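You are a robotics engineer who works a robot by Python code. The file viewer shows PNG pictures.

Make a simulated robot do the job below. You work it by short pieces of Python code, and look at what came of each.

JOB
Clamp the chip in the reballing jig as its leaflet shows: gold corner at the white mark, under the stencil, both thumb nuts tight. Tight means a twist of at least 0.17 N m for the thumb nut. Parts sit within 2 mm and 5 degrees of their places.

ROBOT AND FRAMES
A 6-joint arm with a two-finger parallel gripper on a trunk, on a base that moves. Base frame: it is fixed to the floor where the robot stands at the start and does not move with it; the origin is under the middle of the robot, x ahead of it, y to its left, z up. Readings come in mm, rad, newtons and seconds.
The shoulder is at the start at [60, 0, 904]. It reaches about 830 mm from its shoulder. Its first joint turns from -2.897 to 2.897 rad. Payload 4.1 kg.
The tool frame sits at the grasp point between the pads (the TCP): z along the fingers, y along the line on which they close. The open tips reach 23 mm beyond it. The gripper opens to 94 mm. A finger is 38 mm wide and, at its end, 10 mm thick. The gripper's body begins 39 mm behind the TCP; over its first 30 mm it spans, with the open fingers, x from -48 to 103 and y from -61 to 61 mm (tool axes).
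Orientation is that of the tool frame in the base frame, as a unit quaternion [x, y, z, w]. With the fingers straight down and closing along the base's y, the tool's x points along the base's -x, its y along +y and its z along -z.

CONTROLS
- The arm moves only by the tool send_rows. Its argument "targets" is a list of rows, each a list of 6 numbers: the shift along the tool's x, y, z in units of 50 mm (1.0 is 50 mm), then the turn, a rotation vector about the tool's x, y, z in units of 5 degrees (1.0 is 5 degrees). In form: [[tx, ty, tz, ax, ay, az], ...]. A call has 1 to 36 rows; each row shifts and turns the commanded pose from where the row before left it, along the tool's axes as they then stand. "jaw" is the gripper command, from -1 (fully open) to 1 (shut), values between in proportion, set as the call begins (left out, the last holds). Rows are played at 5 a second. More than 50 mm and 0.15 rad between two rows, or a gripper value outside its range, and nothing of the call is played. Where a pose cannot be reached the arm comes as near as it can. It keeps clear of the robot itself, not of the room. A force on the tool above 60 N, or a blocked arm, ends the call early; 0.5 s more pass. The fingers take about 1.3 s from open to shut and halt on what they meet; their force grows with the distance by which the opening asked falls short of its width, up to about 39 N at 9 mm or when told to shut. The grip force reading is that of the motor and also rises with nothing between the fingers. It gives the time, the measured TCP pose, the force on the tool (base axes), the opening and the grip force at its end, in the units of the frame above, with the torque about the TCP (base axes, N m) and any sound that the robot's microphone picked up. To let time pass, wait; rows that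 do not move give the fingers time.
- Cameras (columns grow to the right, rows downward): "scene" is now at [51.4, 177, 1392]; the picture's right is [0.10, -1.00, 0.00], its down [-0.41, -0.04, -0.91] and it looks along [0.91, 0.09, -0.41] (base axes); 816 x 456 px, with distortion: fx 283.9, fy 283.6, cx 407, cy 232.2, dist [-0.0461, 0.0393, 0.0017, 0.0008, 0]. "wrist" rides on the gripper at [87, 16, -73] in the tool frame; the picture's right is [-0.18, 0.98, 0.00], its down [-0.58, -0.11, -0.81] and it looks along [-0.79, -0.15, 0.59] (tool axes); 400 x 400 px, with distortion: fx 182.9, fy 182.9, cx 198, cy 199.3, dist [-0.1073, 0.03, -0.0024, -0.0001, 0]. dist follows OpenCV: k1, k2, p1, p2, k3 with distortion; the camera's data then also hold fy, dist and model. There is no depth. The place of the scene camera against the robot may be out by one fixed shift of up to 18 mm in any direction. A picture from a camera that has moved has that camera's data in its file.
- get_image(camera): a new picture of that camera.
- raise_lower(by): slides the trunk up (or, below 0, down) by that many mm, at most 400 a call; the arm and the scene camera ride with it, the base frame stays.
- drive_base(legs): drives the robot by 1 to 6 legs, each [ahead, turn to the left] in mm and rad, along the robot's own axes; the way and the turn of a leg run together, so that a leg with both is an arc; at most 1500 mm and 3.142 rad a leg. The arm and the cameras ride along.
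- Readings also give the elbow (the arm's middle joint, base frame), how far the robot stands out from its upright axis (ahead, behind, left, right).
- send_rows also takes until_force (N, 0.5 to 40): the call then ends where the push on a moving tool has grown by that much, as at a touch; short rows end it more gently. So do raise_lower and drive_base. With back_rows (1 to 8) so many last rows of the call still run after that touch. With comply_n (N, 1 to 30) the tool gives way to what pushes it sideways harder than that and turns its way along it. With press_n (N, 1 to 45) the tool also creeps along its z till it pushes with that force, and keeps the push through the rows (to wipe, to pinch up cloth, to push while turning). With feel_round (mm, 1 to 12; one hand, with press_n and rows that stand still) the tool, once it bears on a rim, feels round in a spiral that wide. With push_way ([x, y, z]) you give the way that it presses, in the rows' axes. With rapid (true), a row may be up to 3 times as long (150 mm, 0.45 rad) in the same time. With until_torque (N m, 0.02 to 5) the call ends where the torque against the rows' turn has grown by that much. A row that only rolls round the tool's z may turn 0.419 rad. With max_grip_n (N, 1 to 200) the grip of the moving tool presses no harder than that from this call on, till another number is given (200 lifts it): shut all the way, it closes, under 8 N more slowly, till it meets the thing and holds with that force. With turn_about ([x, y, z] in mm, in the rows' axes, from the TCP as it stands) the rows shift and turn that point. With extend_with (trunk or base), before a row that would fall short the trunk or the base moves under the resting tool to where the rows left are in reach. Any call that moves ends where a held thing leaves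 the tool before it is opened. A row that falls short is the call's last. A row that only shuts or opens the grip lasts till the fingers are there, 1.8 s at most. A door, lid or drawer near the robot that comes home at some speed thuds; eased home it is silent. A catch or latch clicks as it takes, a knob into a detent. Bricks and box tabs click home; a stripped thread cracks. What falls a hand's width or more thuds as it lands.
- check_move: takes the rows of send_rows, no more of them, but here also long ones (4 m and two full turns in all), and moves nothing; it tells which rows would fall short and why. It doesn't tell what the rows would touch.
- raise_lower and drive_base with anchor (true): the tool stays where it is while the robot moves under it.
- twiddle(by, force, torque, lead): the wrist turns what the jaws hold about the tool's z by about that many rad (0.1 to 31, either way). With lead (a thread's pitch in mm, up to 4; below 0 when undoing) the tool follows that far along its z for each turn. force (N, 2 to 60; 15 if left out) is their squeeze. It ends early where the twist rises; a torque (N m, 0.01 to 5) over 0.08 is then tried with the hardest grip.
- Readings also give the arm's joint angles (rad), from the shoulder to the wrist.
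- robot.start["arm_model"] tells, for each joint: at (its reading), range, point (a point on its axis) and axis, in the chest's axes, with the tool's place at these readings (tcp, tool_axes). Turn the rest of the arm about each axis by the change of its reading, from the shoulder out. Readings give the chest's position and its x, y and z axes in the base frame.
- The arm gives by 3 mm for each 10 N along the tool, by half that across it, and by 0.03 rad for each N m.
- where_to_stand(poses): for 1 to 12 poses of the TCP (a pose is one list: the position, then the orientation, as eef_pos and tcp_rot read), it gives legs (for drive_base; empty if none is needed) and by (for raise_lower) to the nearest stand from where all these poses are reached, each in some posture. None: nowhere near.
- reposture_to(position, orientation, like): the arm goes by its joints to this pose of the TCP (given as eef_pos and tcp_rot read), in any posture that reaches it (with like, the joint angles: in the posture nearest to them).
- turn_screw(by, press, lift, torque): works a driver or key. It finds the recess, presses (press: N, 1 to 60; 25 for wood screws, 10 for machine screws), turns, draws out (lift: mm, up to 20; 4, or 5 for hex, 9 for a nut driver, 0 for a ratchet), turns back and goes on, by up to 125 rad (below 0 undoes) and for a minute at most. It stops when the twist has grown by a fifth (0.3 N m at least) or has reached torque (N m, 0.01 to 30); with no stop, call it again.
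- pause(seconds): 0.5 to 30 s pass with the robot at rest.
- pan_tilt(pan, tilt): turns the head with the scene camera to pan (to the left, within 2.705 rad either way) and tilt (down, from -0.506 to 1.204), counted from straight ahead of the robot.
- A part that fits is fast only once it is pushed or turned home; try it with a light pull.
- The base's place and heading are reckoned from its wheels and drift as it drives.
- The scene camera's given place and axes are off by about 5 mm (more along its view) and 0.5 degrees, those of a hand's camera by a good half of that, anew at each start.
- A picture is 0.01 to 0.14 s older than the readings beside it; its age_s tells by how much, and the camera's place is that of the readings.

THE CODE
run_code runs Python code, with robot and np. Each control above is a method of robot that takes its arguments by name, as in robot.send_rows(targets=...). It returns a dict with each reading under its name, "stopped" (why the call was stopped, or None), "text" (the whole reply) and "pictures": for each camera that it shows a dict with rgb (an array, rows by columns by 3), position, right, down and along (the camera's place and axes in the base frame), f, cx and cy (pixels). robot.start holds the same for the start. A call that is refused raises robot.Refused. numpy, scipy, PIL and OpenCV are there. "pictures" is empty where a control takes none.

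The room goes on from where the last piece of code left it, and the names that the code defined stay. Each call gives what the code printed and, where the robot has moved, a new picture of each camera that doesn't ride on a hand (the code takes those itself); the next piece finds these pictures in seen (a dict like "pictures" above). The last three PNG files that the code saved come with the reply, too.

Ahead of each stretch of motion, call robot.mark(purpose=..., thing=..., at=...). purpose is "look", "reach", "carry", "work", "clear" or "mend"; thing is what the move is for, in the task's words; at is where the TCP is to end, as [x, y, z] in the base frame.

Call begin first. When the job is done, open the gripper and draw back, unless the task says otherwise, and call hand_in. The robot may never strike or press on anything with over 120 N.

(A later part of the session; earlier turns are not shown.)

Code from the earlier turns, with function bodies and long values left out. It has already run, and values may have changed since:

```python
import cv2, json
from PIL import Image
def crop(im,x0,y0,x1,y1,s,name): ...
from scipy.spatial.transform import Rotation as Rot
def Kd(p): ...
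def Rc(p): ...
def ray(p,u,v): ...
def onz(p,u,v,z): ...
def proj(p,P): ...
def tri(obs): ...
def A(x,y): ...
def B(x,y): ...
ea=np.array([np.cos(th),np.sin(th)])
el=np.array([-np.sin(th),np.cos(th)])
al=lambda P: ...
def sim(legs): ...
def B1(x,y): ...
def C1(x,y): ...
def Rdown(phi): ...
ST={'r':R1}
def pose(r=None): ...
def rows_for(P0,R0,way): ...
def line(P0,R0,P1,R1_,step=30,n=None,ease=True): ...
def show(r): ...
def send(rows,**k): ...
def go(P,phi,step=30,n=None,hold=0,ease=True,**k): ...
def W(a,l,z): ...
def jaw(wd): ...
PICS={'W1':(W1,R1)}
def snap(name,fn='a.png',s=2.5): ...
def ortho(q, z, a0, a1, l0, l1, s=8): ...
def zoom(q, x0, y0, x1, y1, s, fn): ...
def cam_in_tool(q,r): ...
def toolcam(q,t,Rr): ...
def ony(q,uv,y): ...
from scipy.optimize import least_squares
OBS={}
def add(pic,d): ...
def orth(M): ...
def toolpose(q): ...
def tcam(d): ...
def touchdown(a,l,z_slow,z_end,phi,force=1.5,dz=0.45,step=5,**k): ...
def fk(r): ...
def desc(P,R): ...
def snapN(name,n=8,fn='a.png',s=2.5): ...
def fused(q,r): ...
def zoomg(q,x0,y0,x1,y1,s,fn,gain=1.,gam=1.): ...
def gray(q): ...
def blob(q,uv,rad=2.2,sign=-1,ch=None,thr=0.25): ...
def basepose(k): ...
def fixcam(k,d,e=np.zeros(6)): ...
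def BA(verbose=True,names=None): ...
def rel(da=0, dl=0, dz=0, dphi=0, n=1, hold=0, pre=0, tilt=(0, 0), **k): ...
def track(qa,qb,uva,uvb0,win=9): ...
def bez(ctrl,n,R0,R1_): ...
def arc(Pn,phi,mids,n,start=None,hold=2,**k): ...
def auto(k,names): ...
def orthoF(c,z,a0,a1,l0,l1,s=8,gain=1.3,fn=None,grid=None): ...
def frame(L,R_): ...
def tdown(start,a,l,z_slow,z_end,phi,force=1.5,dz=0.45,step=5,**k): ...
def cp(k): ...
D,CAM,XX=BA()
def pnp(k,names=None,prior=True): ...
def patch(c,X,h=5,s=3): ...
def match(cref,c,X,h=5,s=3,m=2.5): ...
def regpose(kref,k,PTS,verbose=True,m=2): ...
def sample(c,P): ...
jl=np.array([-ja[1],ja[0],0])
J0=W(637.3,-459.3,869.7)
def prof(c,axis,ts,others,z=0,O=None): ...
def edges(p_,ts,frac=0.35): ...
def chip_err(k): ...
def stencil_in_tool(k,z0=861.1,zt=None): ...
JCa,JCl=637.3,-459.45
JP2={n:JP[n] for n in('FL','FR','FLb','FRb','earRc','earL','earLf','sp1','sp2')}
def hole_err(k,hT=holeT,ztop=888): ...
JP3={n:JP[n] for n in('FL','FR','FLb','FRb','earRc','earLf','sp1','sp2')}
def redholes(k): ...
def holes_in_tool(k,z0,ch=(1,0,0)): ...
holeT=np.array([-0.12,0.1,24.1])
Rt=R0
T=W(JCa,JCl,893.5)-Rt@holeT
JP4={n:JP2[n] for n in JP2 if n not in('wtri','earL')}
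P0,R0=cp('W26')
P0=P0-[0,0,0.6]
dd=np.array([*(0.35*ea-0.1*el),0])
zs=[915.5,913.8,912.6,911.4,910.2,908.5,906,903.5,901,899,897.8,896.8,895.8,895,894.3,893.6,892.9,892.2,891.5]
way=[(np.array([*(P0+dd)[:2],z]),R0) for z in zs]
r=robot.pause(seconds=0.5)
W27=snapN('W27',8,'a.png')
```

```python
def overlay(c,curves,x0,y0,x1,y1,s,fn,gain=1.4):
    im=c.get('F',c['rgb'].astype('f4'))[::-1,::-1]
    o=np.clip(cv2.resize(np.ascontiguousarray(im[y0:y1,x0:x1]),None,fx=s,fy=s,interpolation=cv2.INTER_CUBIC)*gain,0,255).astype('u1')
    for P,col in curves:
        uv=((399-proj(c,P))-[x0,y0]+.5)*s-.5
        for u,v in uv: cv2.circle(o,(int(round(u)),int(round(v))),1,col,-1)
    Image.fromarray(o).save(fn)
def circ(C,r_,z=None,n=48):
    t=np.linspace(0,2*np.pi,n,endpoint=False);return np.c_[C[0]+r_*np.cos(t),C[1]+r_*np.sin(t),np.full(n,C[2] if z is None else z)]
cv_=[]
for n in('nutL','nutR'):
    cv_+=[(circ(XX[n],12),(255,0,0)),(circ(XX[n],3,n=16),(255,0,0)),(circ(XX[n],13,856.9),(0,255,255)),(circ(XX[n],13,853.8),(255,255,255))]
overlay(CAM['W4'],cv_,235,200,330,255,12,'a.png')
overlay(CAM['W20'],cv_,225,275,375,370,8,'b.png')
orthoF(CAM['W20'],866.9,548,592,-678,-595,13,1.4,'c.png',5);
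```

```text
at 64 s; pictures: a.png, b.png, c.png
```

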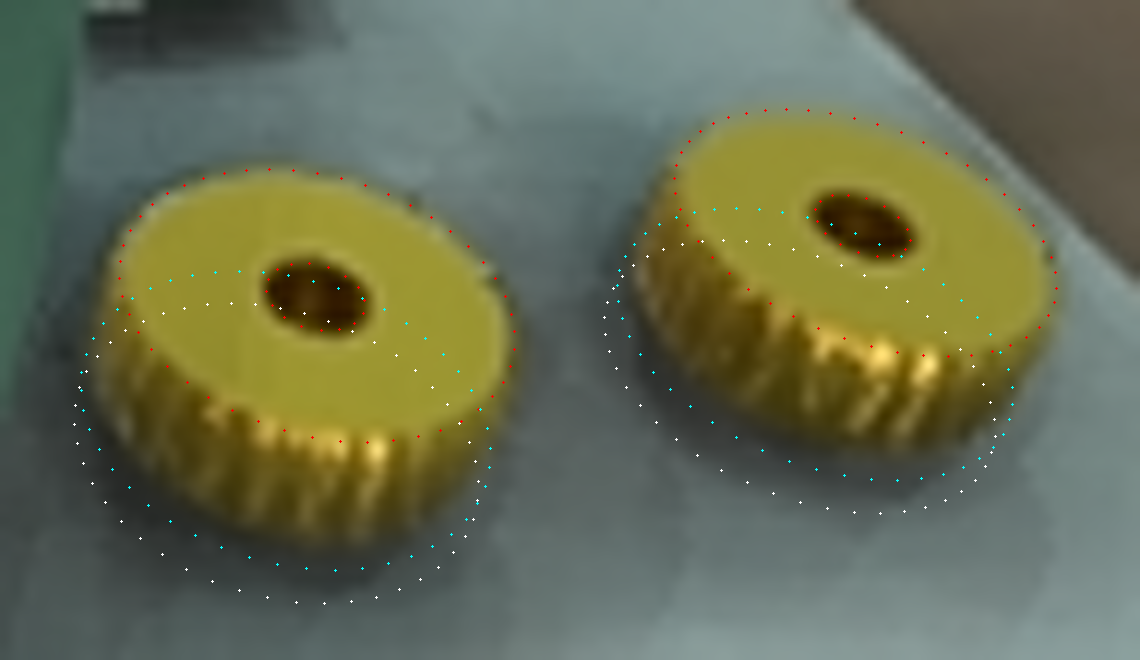

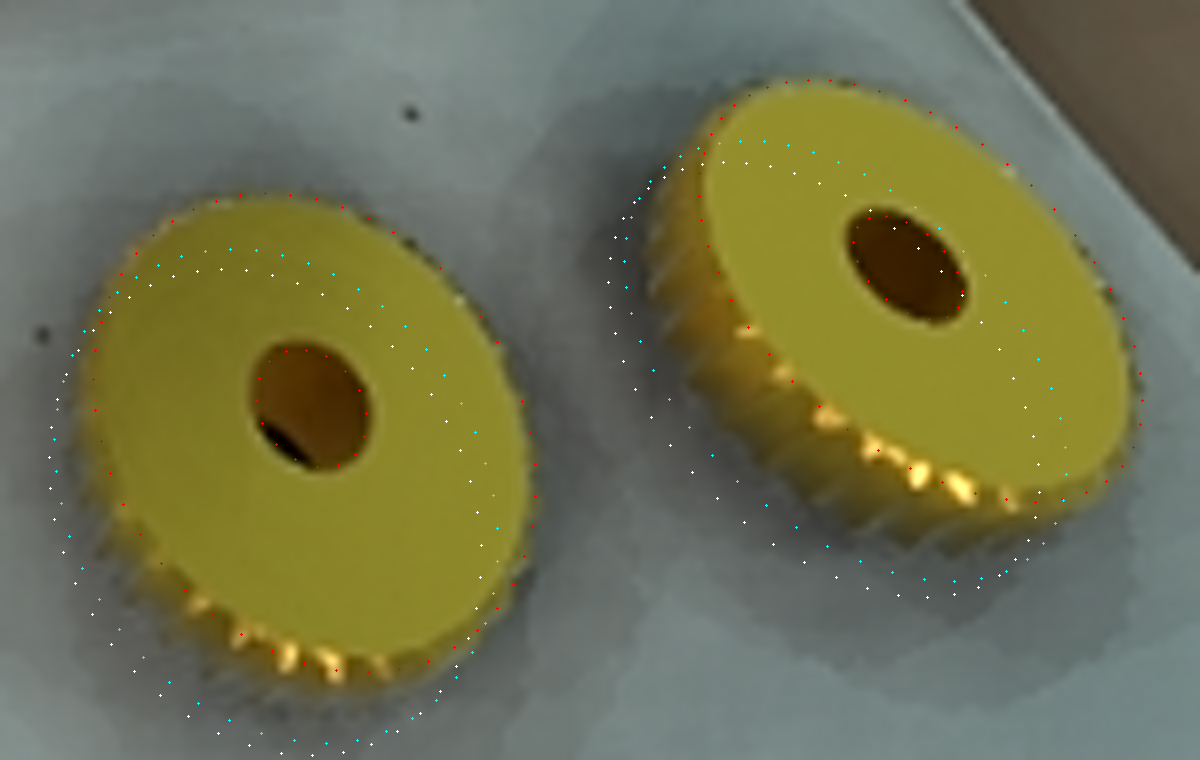

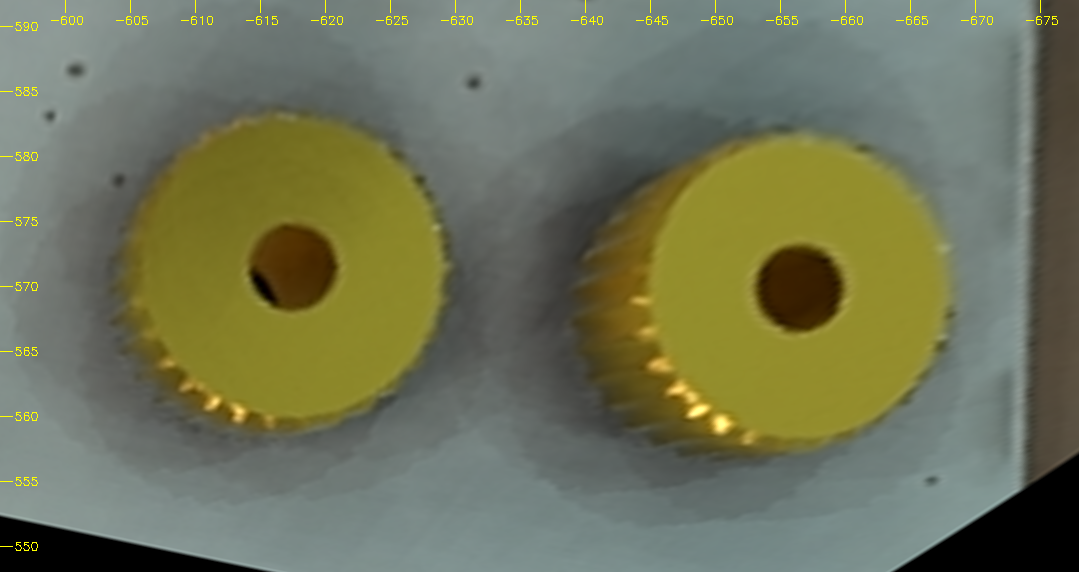

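```python
P0,R0=cp('W27');P0=W(637.0,-459.6,894.3)
robot.mark(purpose='clear',thing='red frame',at=[float(x) for x in P0+[0,0,24]])
way=[(P0+[0,0,z],R0) for z in(5,15,24)]
r=send([[0.]*6]+rows_for(P0,R0,way),jaw=-1.0)
W28=snapN('W28',6,'b.png')
P0=P0+[0,0,24]
phiN=0.714+np.pi/2
T=np.array([*XX['nutL'][:2],900])
robot.mark(purpose='reach',thing='thumb nut',at=[float(x) for x in T-[0,0,17.5]])
way=bez([P0,P0+np.array([*(-20*el-15*ea),20]),T+[0,0,45],T],17,R0,Rdown(phiN))
rows=rows_for(P0,R0,way);print(np.abs(rows).max(0));print(robot.check_move(targets=rows)['text'])
r=send(rows+[[0.]*6],jaw=jaw(38))
W29=snapN('W29',8,'a.png')
print(desc(*basepose('W29')),r['joint angles'])
```

```text
t 66.1 P [780.9  86.9 917.5] al [ 637.81 -458.86] phi 0.7150 tilt [0.0007, -0.0019] F [0.5, 0.8, 0.3] T [-0.04, -0.01, 0.01] w 94.0 gf 0.1 stop None
["joints allow a turn about the tool's z of: [3.142, -2.618]"]
[0.33 0.22 0.11 0.   0.   1.4 ]
every row is in reach
t 70.6 P [837.8 -74.4 899. ] al [ 571.94 -616.71] phi 2.2787 tilt [-0.0055, 0.0025] F [0.1, 0.0, 0.4] T [0.01, 0.04, -0.04] w 39.1 gf 0.1 stop None
["joints allow a turn about the tool's z of: [5.236, -0.698]"]
[ 571.89 -617.11] z 899.30 phi 2.2786 tilt [-5.   4.2] [0.574, 0.119, 0.0, 1.963, 0.005, 1.065, -2.283]
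at 71 s; pictures: scene, b.png, a.png
```

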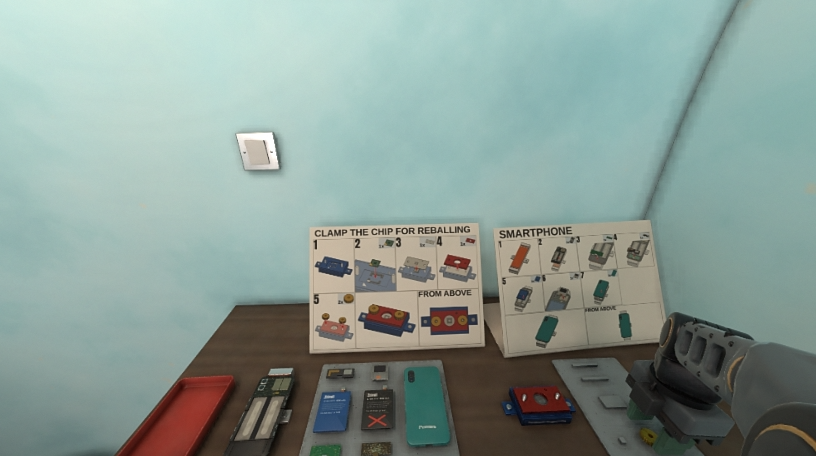

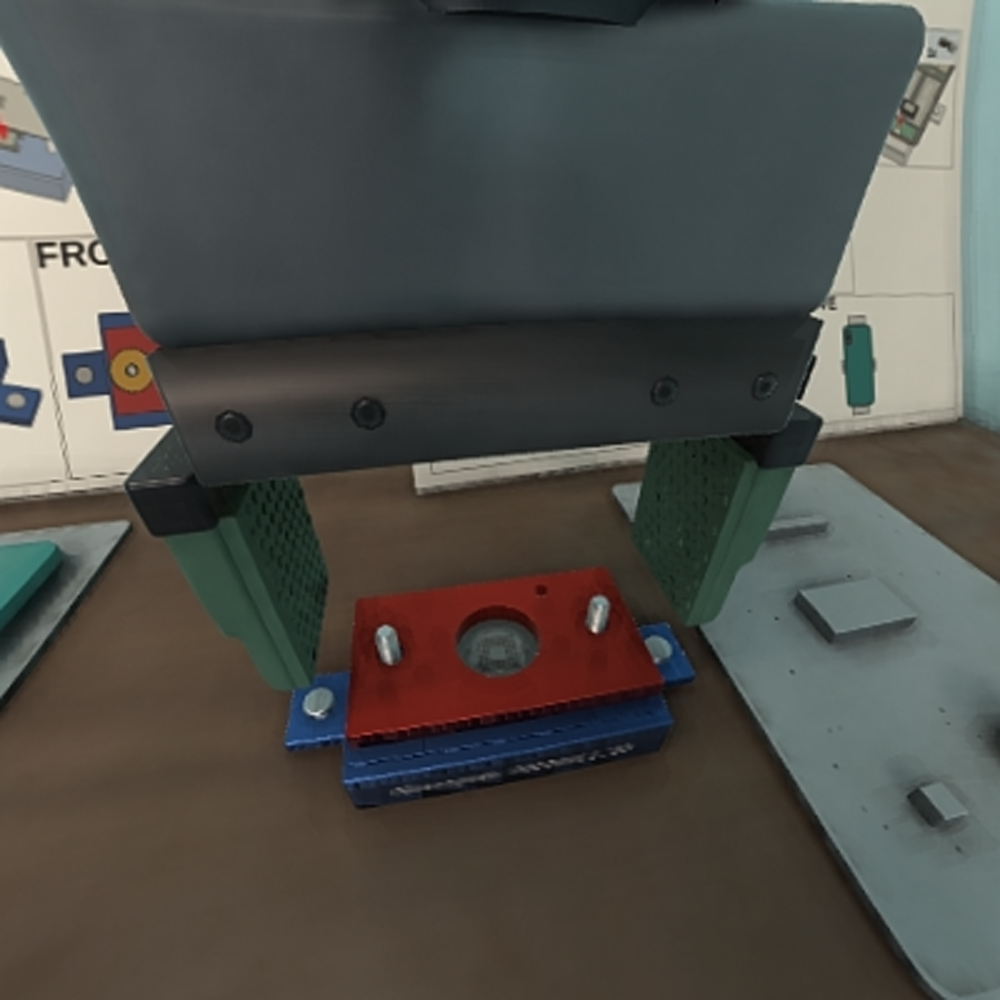

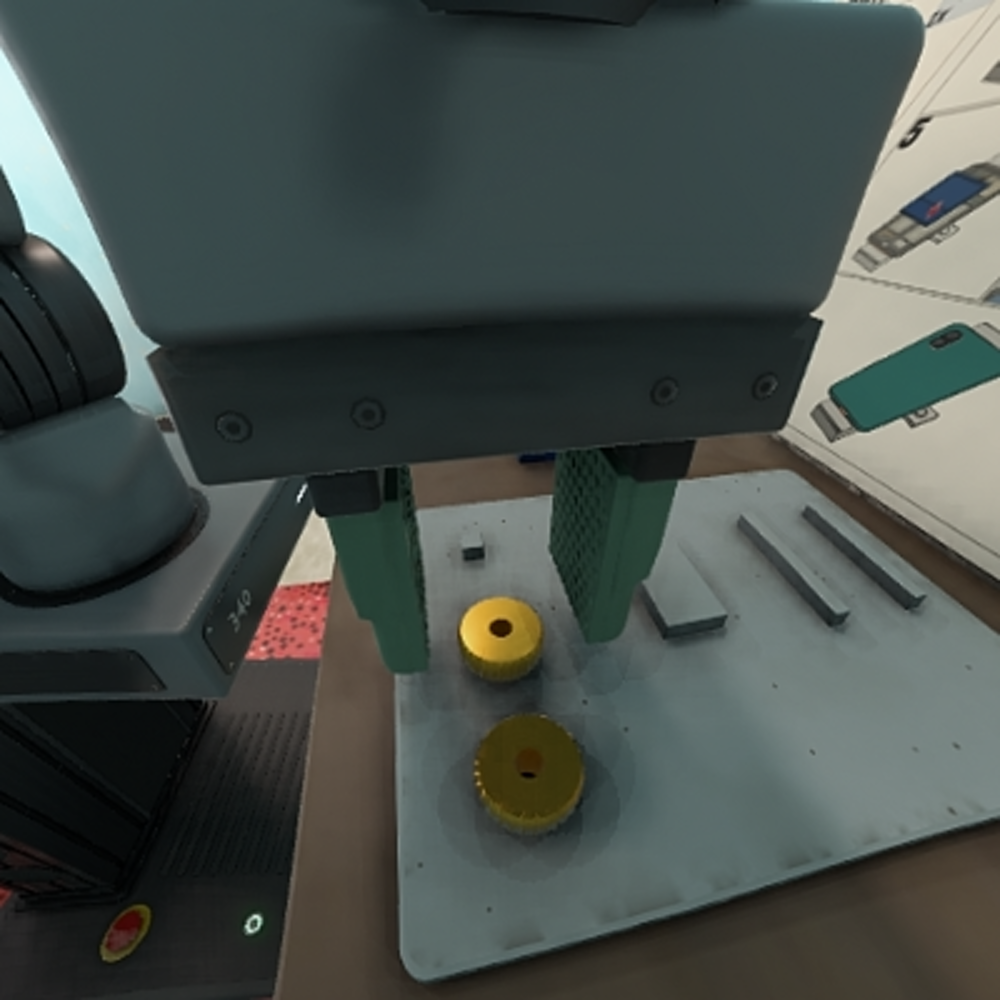

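```python
auto('W29',['sp6','sp7','sp8','sp2','sp9'])
c=fixcam('W29',D);OBS['nutL']['W29']=blob(W29,proj(c,XX['nutL'])[0],7.5,-1,(0,1,0),0.3)
pnp('W29');P,R=cp('W29');print(R.T@(XX['nutL']-P))
cv_=[]
for n in('nutL','nutR'): cv_+=[(circ(XX[n],11.7),(255,0,0)),(circ(XX[n],3.3,n=16),(255,0,0)),(circ(XX[n],12.3,858),(0,255,255))]
overlay(CAM['W29'],cv_,160,225,250,345,9,'a.png',1.4)
```

```text
sp6 [ 2.94 -0.23]
sp7 [0.25 0.42]
sp8 [-1.95 -2.39]
sp2 [-1.53 -0.41]
sp9 [ 5.05 -2.68]
W29 [ 570.66 -615.57] z 899.75 phi 2.2784 tilt [11.5  4.2] res {'nutL': 0.76, 'sp2': 0.77, 'sp6': 3.77, 'sp7': 0.94, 'sp8': 0.41, 'sp9': 5.71}
[ 1.78 -0.27 32.84]
at 71 s; pictures: a.png
```

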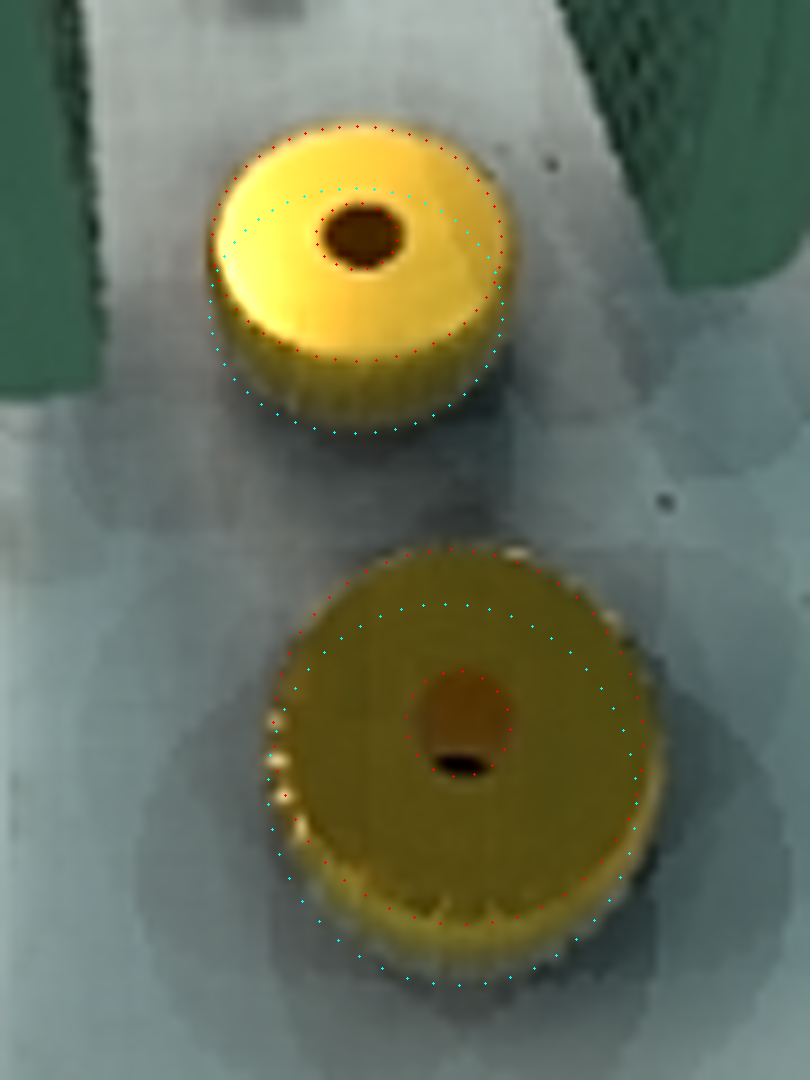

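```python
for n in('sp6','sp7','sp8','sp2','sp9'): OBS[n].pop('W29',None)
c=fixcam('W29',D);uv=OBS['nutL']['W29']
X=onz(c,*uv,866.9);print('nut seen at',al(X),'model',al(XX['nutL']),'in tool',c['R'].T@(X-c['P']))
Z29=zoomg(W29,140,190,400,400,4.5,'a.png',1.5)
for n in('sp1','sp2','sp4','sp5','sp8','sp9'): print(n,(((399-proj(c,XX[n])[0])-[140,190]+.5)*4.5-.5).round())
```

```text
nut seen at [ 572.53 -619.24] model [ 571.25 -617.51] in tool [ 2.32 -0.73 32.38]
sp1 [220.  84.]
sp2 [200.  93.]
sp4 [321. 102.]
sp5 [318.  92.]
sp8 [117. 691.]
sp9 [818. 492.]
at 71 s; pictures: a.png
```

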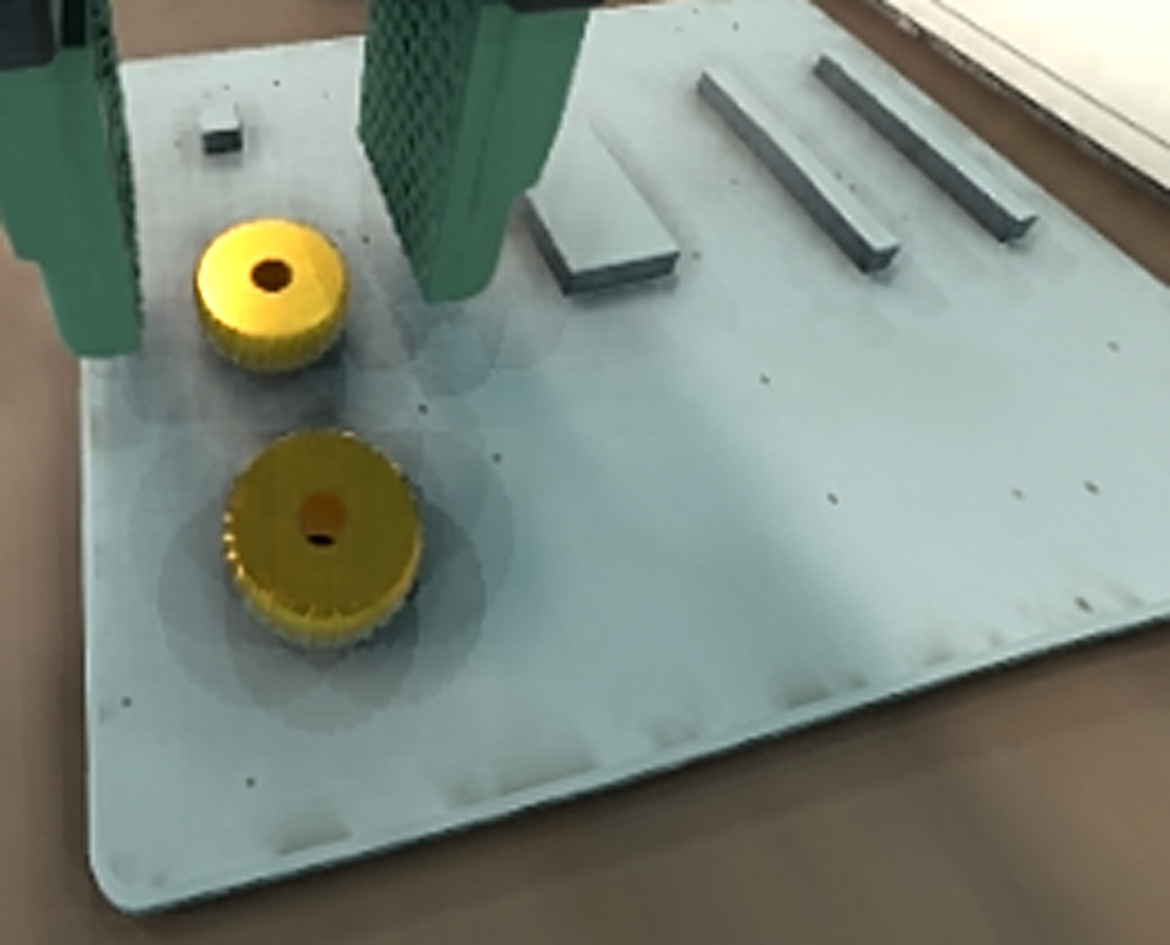

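```python
add('W29',{'sp8':blob(W29,Z29(126,702)),'sp9':blob(W29,Z29(832,498)),'sp1':blob(W29,Z29(224,88),1.6),'nutR':Z29(322.5,518)})
def pnp(k,sp=0.8,sr=0.002):
    names=[n for n in OBS if k in OBS[n] and n in XX]
    X=np.array([XX[n] for n in names]);U=np.array([OBS[n][k] for n in names])
    f=lambda e:np.r_[((proj(fixcam(k,D,e),X)-U)/0.25).ravel(),e[:3]/sp,e[3:]/sr]
    s=least_squares(f,np.zeros(6),loss='soft_l1',x_scale=[1,1,1,.005,.005,.005]);CAM[k]=fixcam(k,D,s.x)
    print(k,desc(*cp(k)),'res',dict(zip(names,np.round(np.abs(s.fun[:2*len(names)].reshape(-1,2)).max(1)*0.25,2).tolist())))
pnp('W29');P,R=cp('W29');print(R.T@(XX['nutL']-P))
q,r_=PICS['W29'];print('eef',desc(*pose(r_)),'| cam',desc(*toolpose(q)),'| fk',desc(*fk(r_)))
```

```text
W29 [ 570.73 -615.62] z 899.26 phi 2.2788 tilt [-5.3  4.1] res {'nutL': 0.29, 'nutR': 0.2, 'sp8': 0.38, 'sp1': 0.07, 'sp9': 0.15}
[ 2.08 -0.61 32.31]
eef [ 571.94 -616.71] z 899.00 phi 2.2787 tilt [-5.5  2.5] | cam [ 572.1  -617.79] z 899.03 phi 2.2783 tilt [-4.1  5.7] | fk [ 571.64 -616.84] z 899.87 phi 2.2788 tilt [-5.6  4.5]
at 71 s; pictures: none, as the robot has not moved
```

```python
P0,R0=cp('W29')
Tn=P0+R0@[0.9,-0.6,0];Tn[2]=882.5
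Rn=Rot.from_rotvec([-0.002,-0.0025,0]).as_matrix()@R0;print(Rn[:2,2])
r=send(rows_for(P0,R0,line(P0,R0,Tn,Rn,n=4))+[[0.]*6],jaw=jaw(34))
W30=snapN('W30',8,'a.png')
def nut_in_tool(k,zt):
    q=PICS[k][0];c=tcam(D);uv=blob(q,proj(c,[1,0,zt])[0],8.5,-1,(0,1,0),0.3);X=onz(c,*uv,zt);print('nut in tool',X);return uv,X
print(desc(*basepose('W30')))
uv,X=nut_in_tool('W30',basepose('W30')[0][2]-866.9)
```

```text
[-0.  0.]
t 71.7 P [838.  -76.  883.4] al [ 571.01 -618.03] phi 2.2796 tilt [-0.0017, -0.0036] F [0.0, 1.3, 0.1] T [0.04, 0.01, 0.0] w 34.9 gf 0.1 stop None
["joints allow a turn about the tool's z of: [5.236, -0.698]"]
[ 571.52 -619.16] z 883.48 phi 2.2794 tilt [ 0.2 -2.5]
nut in tool [ 1.39 -0.53 16.58]
at 72 s; pictures: scene, a.png
```

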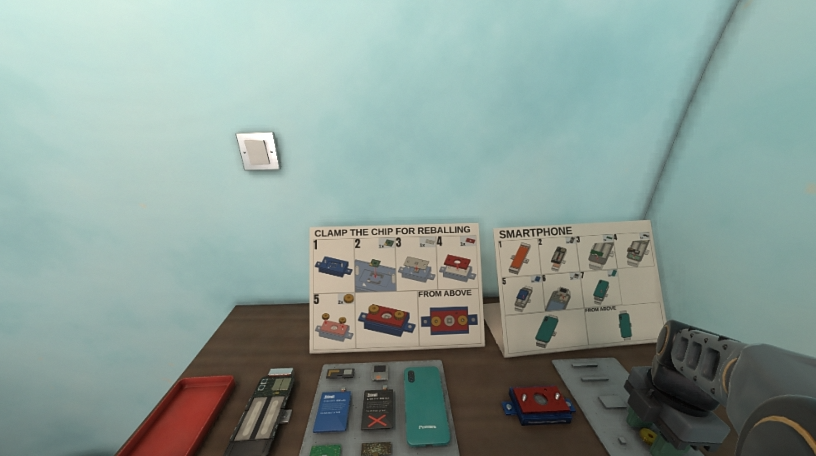

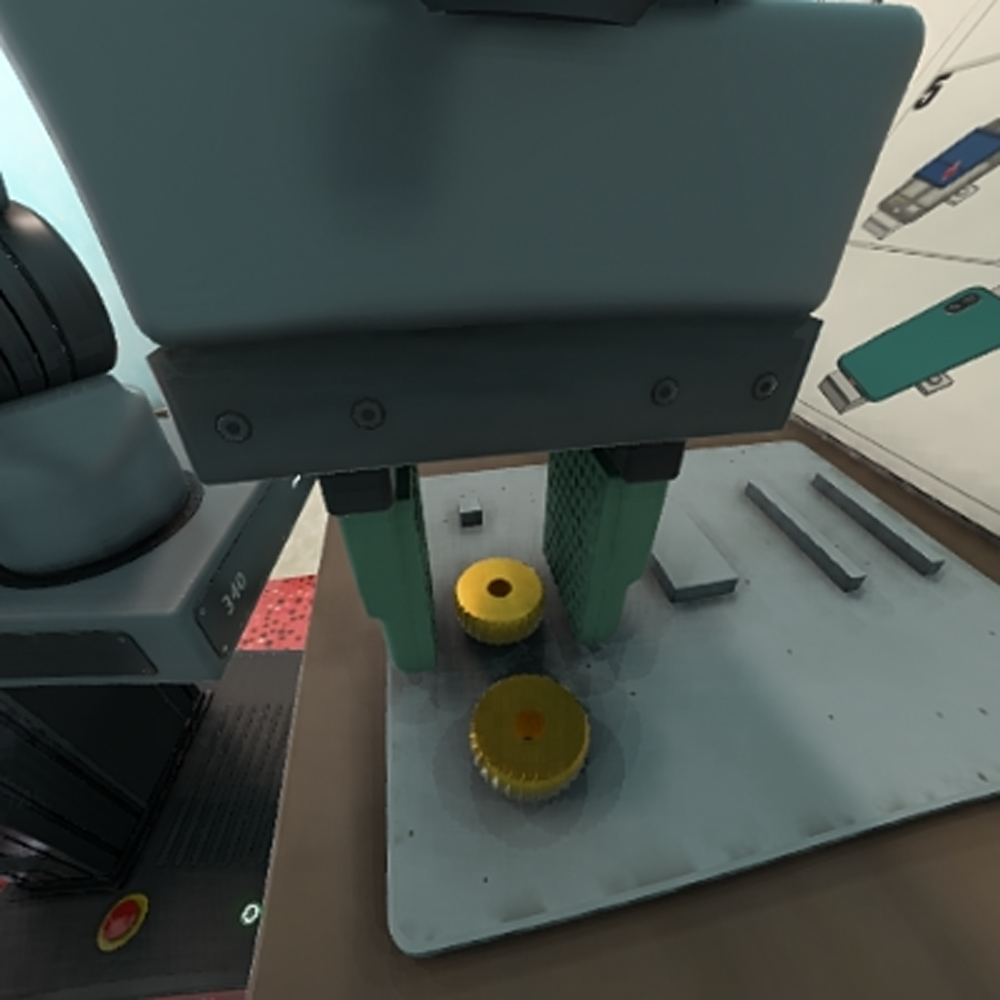

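```python
r=send([[0.]*6]*2,jaw=1.0,max_grip_n=12)
W31=snapN('W31',8,None)
Pb,Rb=basepose('W31');print(desc(Pb,Rb))
uvN,nutT=nut_in_tool('W31',Pb[2]-866.9)
studs={'L':J0+32*jl,'R':J0-32*jl}
for k in studs: studs[k][2]=877.4;print(k,al(studs[k]))
# the nut now stands at the model's place, so carry by the model's difference
dv=np.array([*(studs['L'][:2]-XX['nutL'][:2]),0])+np.array([*(0.5*ea),0])*0
P0,R0=Pb,Rb
T=P0+dv;T[2]=936
robot.mark(purpose='carry',thing='thumb nut',at=[float(x) for x in [*T[:2],916]])
way=bez([P0,P0+[0,0,55],T+np.array([*(-60*el-20*ea),12]),T],12,R0,R0)
print([(round(al(p_)[0]),round(al(p_)[1]),round(p_[2])) for p_,_ in way])
r=send(rows_for(P0,R0,way)+[[0.]*6])
W32=snapN('W32',8,'a.png')
print(desc(*basepose('W32')))
nut_in_tool('W32',nutT[2])
Z32=zoomg(W32,140,200,280,380,6,'b.png',1.4)
```

```text
t 73.3 P [837.9 -76.  883.3] al [ 570.94 -617.97] phi 2.2796 tilt [-0.0017, -0.0036] F [-0.7, -0.4, -0.5] T [0.02, -0.01, 0.04] w 24.2 gf 11.1 stop None
['mean force: [0.19, -0.17, -0.05]', "joints allow a turn about the tool's z of: [5.236, -0.698]"]
[ 571.26 -618.98] z 883.23 phi 2.2794 tilt [-0.4 -2.6]
nut in tool [ 0.15  0.16 16.33]
L [ 637.97 -427.31]
R [ 636.63 -491.29]
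[(572, -618, 890), (573, -615, 899), (576, -606, 910), (581, -592, 920), (588, -571, 928), (597, -546, 935), (607, -519, 939), (616, -493, 940), (624, -469, 940), (631, -450, 939), (635, -437, 937), (638, -429, 936)]
t 76.2 P [758.2 111.  936.6] al [ 637.11 -425.76] phi 2.2796 tilt [-0.0017, -0.0036] F [0.0, 0.1, 0.0] T [0.0, -0.01, -0.01] w 24.2 gf 10.5 stop None
["joints allow a turn about the tool's z of: [4.712, -1.222]"]
[ 636.84 -426.86] z 936.67 phi 2.2797 tilt [-0.7 -3.3]
nut in tool [ 0.13  0.14 16.33]
at 76 s; pictures: scene, a.png, b.png
```

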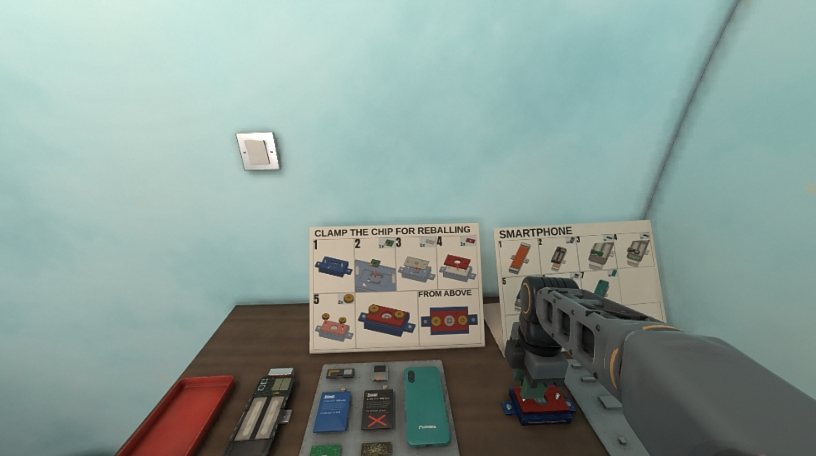

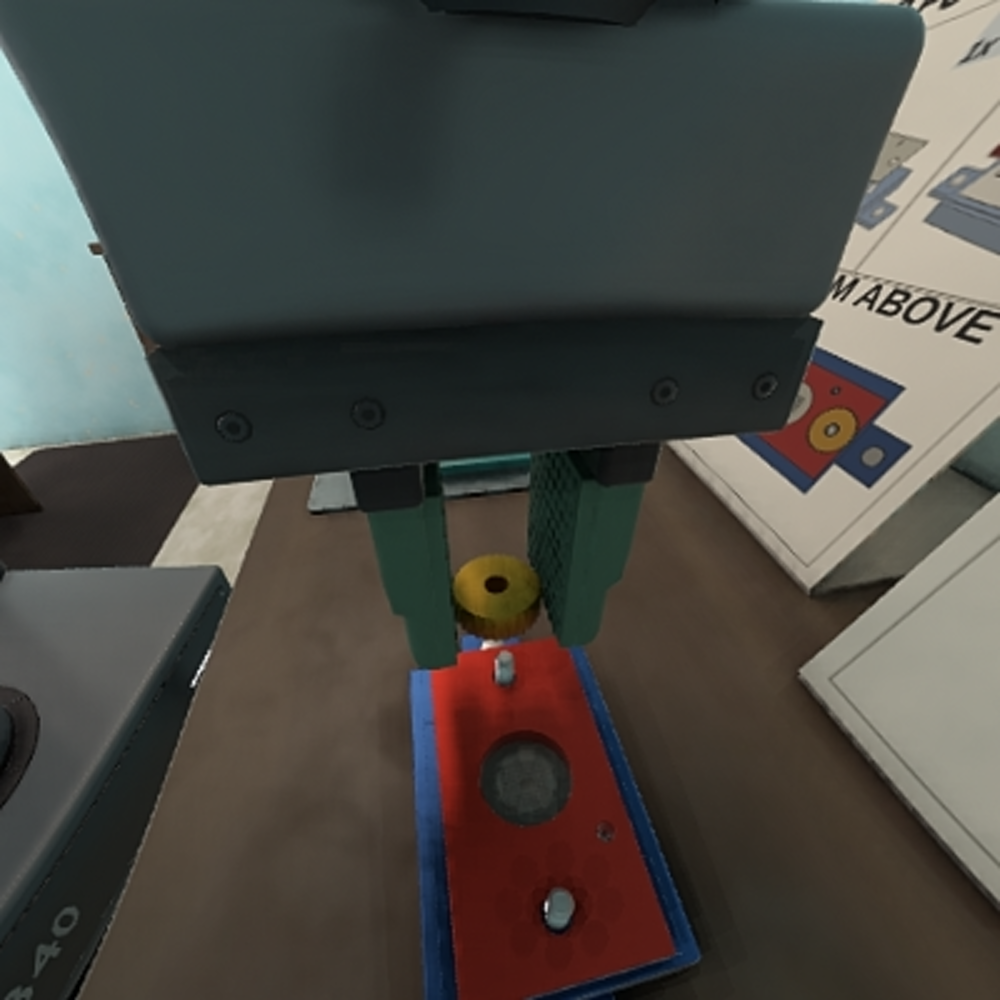

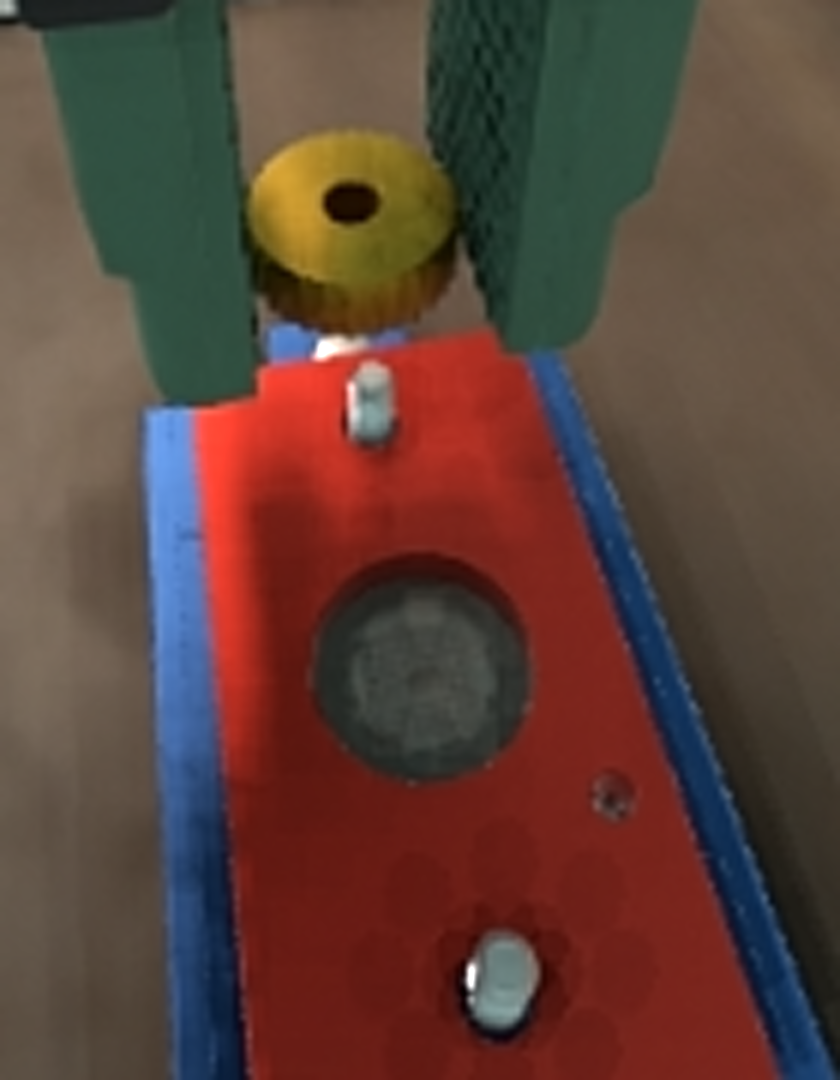

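```python
for n,xy in {'sp8':(410,833),'spx':(633,693),'nutR':(529,725),'riser':(471,517)}.items():
    uv=(399-(xy[0]/2.5-.3),399-(xy[1]/2.5-.3));print(n,np.array(track(W30,W31,uv,uv,11))-uv)
print('nut',np.array(track(W30,W31,tuple(proj(tcam(D),[1.39,-.53,16.58])[0]),uvN,15))-proj(tcam(D),[1.39,-.53,16.58])[0])
c=fixcam('W32',D)
# frame features: stud tops, big hole rim, pin hole
def fit_circle_edge(c,C,r0,ch,sign=1,rng=2.5,angs=None):
    out=[]
    for t in (np.linspace(0,2*np.pi,36,endpoint=False) if angs is None else angs):
        d=np.array([np.cos(t),np.sin(t),0]);rs=np.arange(r0-rng,r0+rng,.05)
        p_=sample(c,C+np.outer(rs,d))@np.array(ch,'f4');g=sign*np.gradient(cv2.GaussianBlur(p_[None].astype('f4'),(0,0),4)[0]);i=g[5:-5].argmax()+5
        out.append(C+rs[i]*d)
    out=np.array(out);s=least_squares(lambda x:np.hypot(*(out[:,:2]-x[:2]).T)-x[2],[C[0],C[1],r0],loss='soft_l1',f_scale=0.1)
    return np.array([*s.x[:2],C[2]]),s.x[2],np.std(s.fun)
orthoF(c,877.4,600,675,-512,-407,11,1.3,'b.png',5)
orthoF(c,887.5,620,655,-512,-407,11,1.3,'c.png',5)
tc=tcam(D)
overlay(tc|{'F':W32['F']},[(circ(nutT,11.6),(255,0,0)),(circ(nutT,3.3,n=16),(255,0,0)),(circ(nutT,12.2,nutT[2]+9),(0,255,255))],170,212,230,282,14,'a.png',1.8)
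```

```text
sp8 [0.23 1.53]
spx [-0.11  1.47]
nutR [0.09 1.44]
riser [-0.08  1.24]
nut [1.32 1.49]
at 76 s; pictures: b.png, c.png, a.png
```

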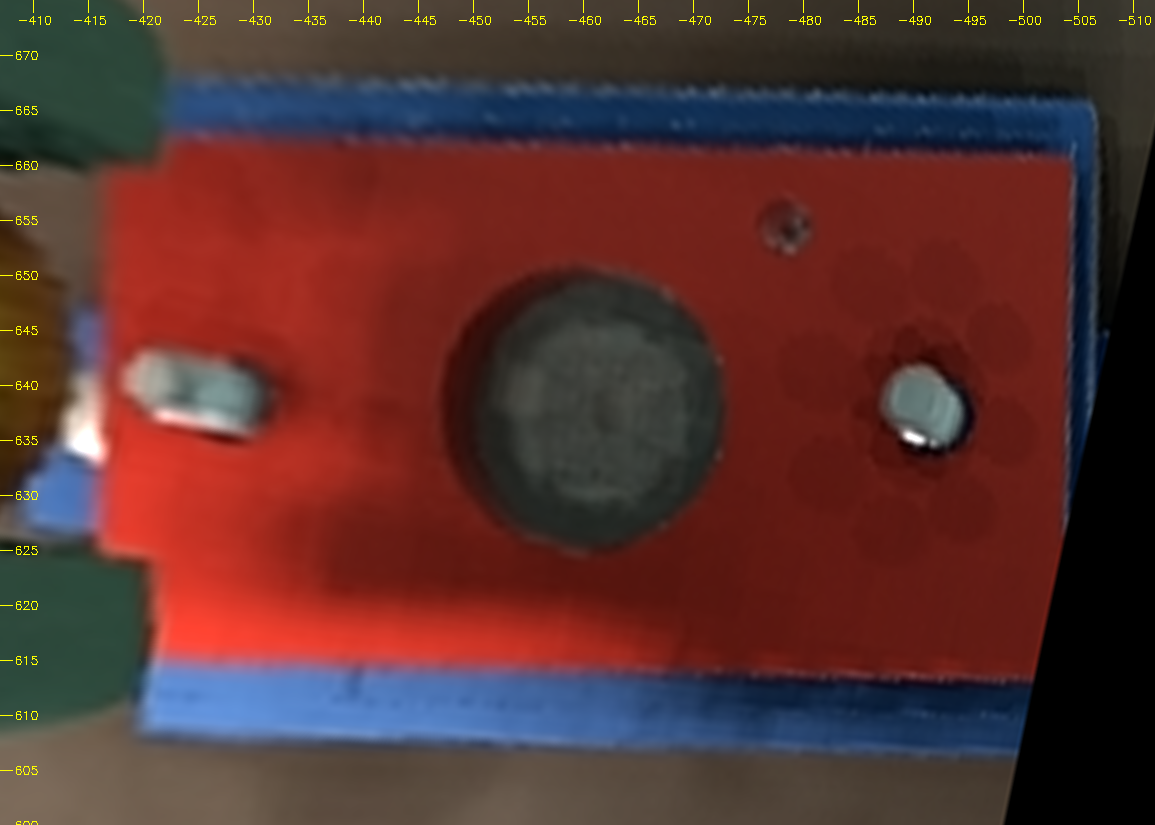

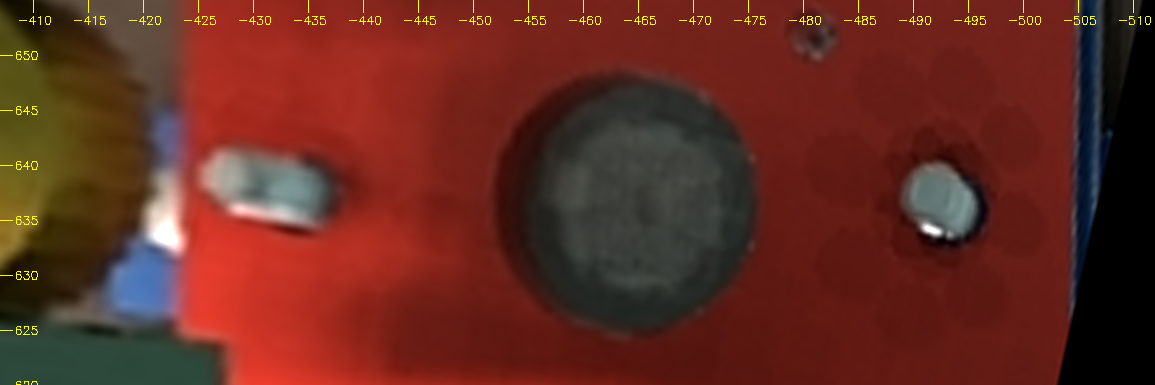

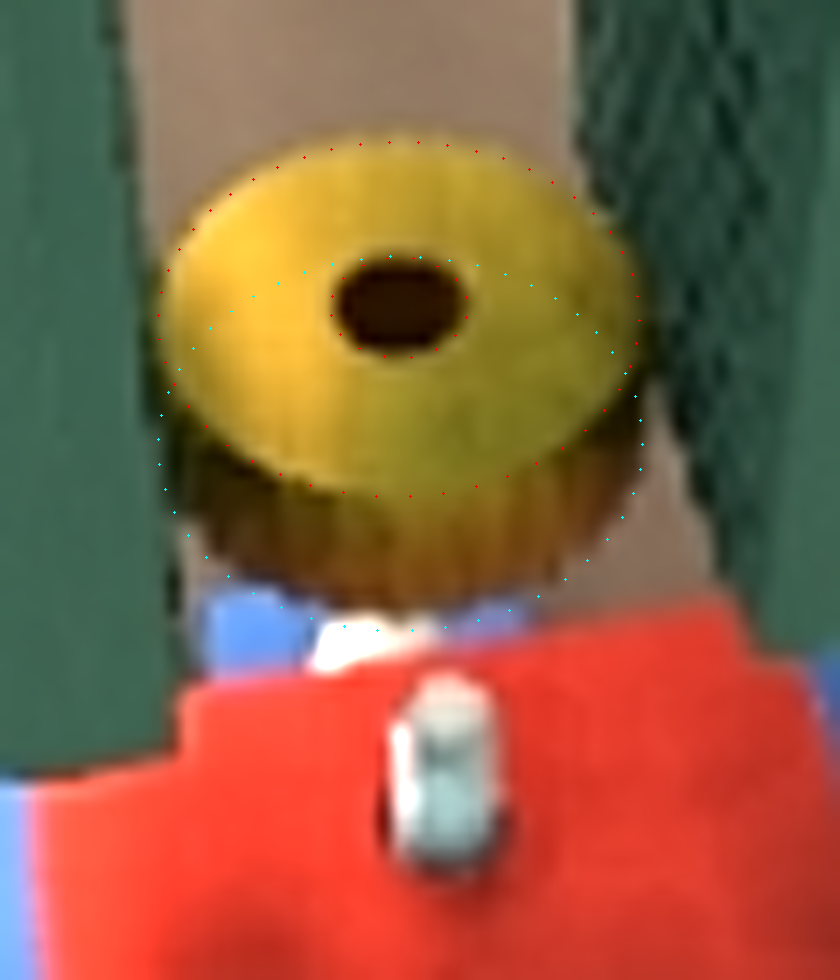

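```python
def regpose(kref,k,PTS,verbose=True,m=2,sp=0.8,sr=0.002):
    c=CAM.get(k) or fixcam(k,D)
    for it in range(2):
        Xs,Us,ns=[],[],[]
        for n,(X,h) in PTS.items():
            Xm,sc=match(CAM[kref],c,X,h,3,m)
            if Xm is not None and sc>0.75: Xs.append(X);Us.append(proj(c,Xm)[0]);ns.append(n)
        Xs=np.array(Xs);Us=np.array(Us)
        f=lambda e:np.r_[((proj(fixcam(k,D,e),Xs)-Us)/0.15).ravel(),e[:3]/sp,e[3:]/sr]
        s=least_squares(f,np.zeros(6),loss='soft_l1',x_scale=[1,1,1,.005,.005,.005]);c=CAM[k]=fixcam(k,D,s.x)
    if verbose: print(k,desc(*cp(k)),'res',dict(zip(ns,np.round(np.abs(s.fun[:2*len(ns)].reshape(-1,2)).max(1)*0.15,2).tolist())))
c=CAM['W29'];MP={}
for i,xy in enumerate([(126,702),(250,782),(832,498),(765,379),(497,457),(1091,487),(1113,346),(276,83),(1083,603)]): MP['m%d'%i]=(onz(c,*blob(W29,Z29(*xy)),853.8),3)
MP['nutR']=(XX['nutR'],14);MP['riser']=(W(570.5,-570.5,860.2),7);MP['corner']=(onz(c,*Z29(105,895),853.8),6)
for k in('W30','W31'): regpose('W29',k,MP,m=3.5)
c=CAM['W31'];X=onz(c,*uvN,866.9);nutT=c['R'].T@(X-c['P']);print('nut',al(X),nutT)
```

```text
W30 [ 570.64 -617.31] z 884.57 phi 2.2797 tilt [ 0.6 -3.2] res {'m0': 0.18, 'm1': 0.09, 'm2': 0.07, 'm3': 0.28, 'm4': 0.12, 'm7': 0.17, 'riser': 0.11, 'corner': 0.27}
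W31 [ 570.6  -617.73] z 883.43 phi 2.2797 tilt [ 0.5 -4.9] res {'m0': 0.31, 'm1': 0.12, 'm2': 0.15, 'm3': 0.21, 'm4': 0.06, 'm7': 0.24, 'riser': 0.07, 'corner': 0.53}
nut [ 570.43 -617.76] [-0.03  0.13 16.53]
at 76 s; pictures: none, as the robot has not moved
```

```python
CAM['W32']=fixcam('W32',D);c=CAM['W32']
Cb,rb,sd=fit_circle_edge(c,W(637.85,-460,877.4),13,(1,-1,0),1,angs=np.linspace(0,2*np.pi,36));print(al(Cb),rb,sd)
ts=np.arange(-6,6,.05)
for nm,O in(('L',W(638.8,-428.1,883)),('R',W(637.3,-492,885))):
    print(nm,'a',edges(prof(c,'a',ts,[-.5,0,.5],O=O)[:,1],ts),'l',edges(prof(c,'l',ts,[-.5,0,.5],O=O+[0,0,887.2-O[2]])[:,1],ts))
P0,R0=cp('W32');stud32=W(638.8,-428.1,887.3)
nutB=nutT+[0,0,13.1]
T=stud32+[0,0,3.2]-R0@nutB;print(al(T)-al(P0),T[2])
r=send(rows_for(P0,R0,line(P0,R0,T,R0,n=4))+[[0.]*6]*3)
W33=snapN('W33',8,'a.png')
FP={'hole':(Cb,16),'pin':(W(654.3,-478.5,877.4),4),'studR':(W(637.3,-492,886),5),'corBR':(W(660.8,-504.5,877.4),3.5),'jigBR':(W(664,-505.5,868.6),2)}
del FP['jigBR']
regpose('W32','W33',FP,m=3);print(desc(*basepose('W33')))
def nut_err(k):
    P,R=cp(k);X=P+R@nutB;print('nut bottom - stud top',al(X)-al(stud32),X[2]-stud32[2])
nut_err('W33')
```

```text
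[ 637.86 -460.15] 12.815669048750314 0.19075569247565058
L a [(-3.25, 116), (-2.0, -45)] l [(-1.0, 28), (3.0, -57), (4.9, 44)]
R a [(-3.45, 216), (-2.7, -133), (3.25, -88)] l [(-3.5, 104), (2.3, -56), (3.1, -49)]
[ 2.17 -1.22] 920.1274019502368
t 77.7 P [761.8 111.8 919.8] al [ 640.32 -427.58] phi 2.2796 tilt [-0.0017, -0.0036] F [0.1, -0.2, -0.5] T [0.01, 0.02, 0.01] w 24.2 gf 10.9 stop None
['mean force: [0.32, -0.11, -0.6]', "joints allow a turn about the tool's z of: [4.712, -1.222]"]
W33 [ 639.24 -427.69] z 920.22 phi 2.2794 tilt [-1. -3.] res {'hole': 0.11, 'pin': 0.21, 'studR': 0.02, 'corBR': 0.04}
[ 639.66 -428.27] z 919.81 phi 2.2796 tilt [-0.8 -3. ]
nut bottom - stud top [0.23 0.41] 3.291192294607413
at 78 s; pictures: scene, a.png
```

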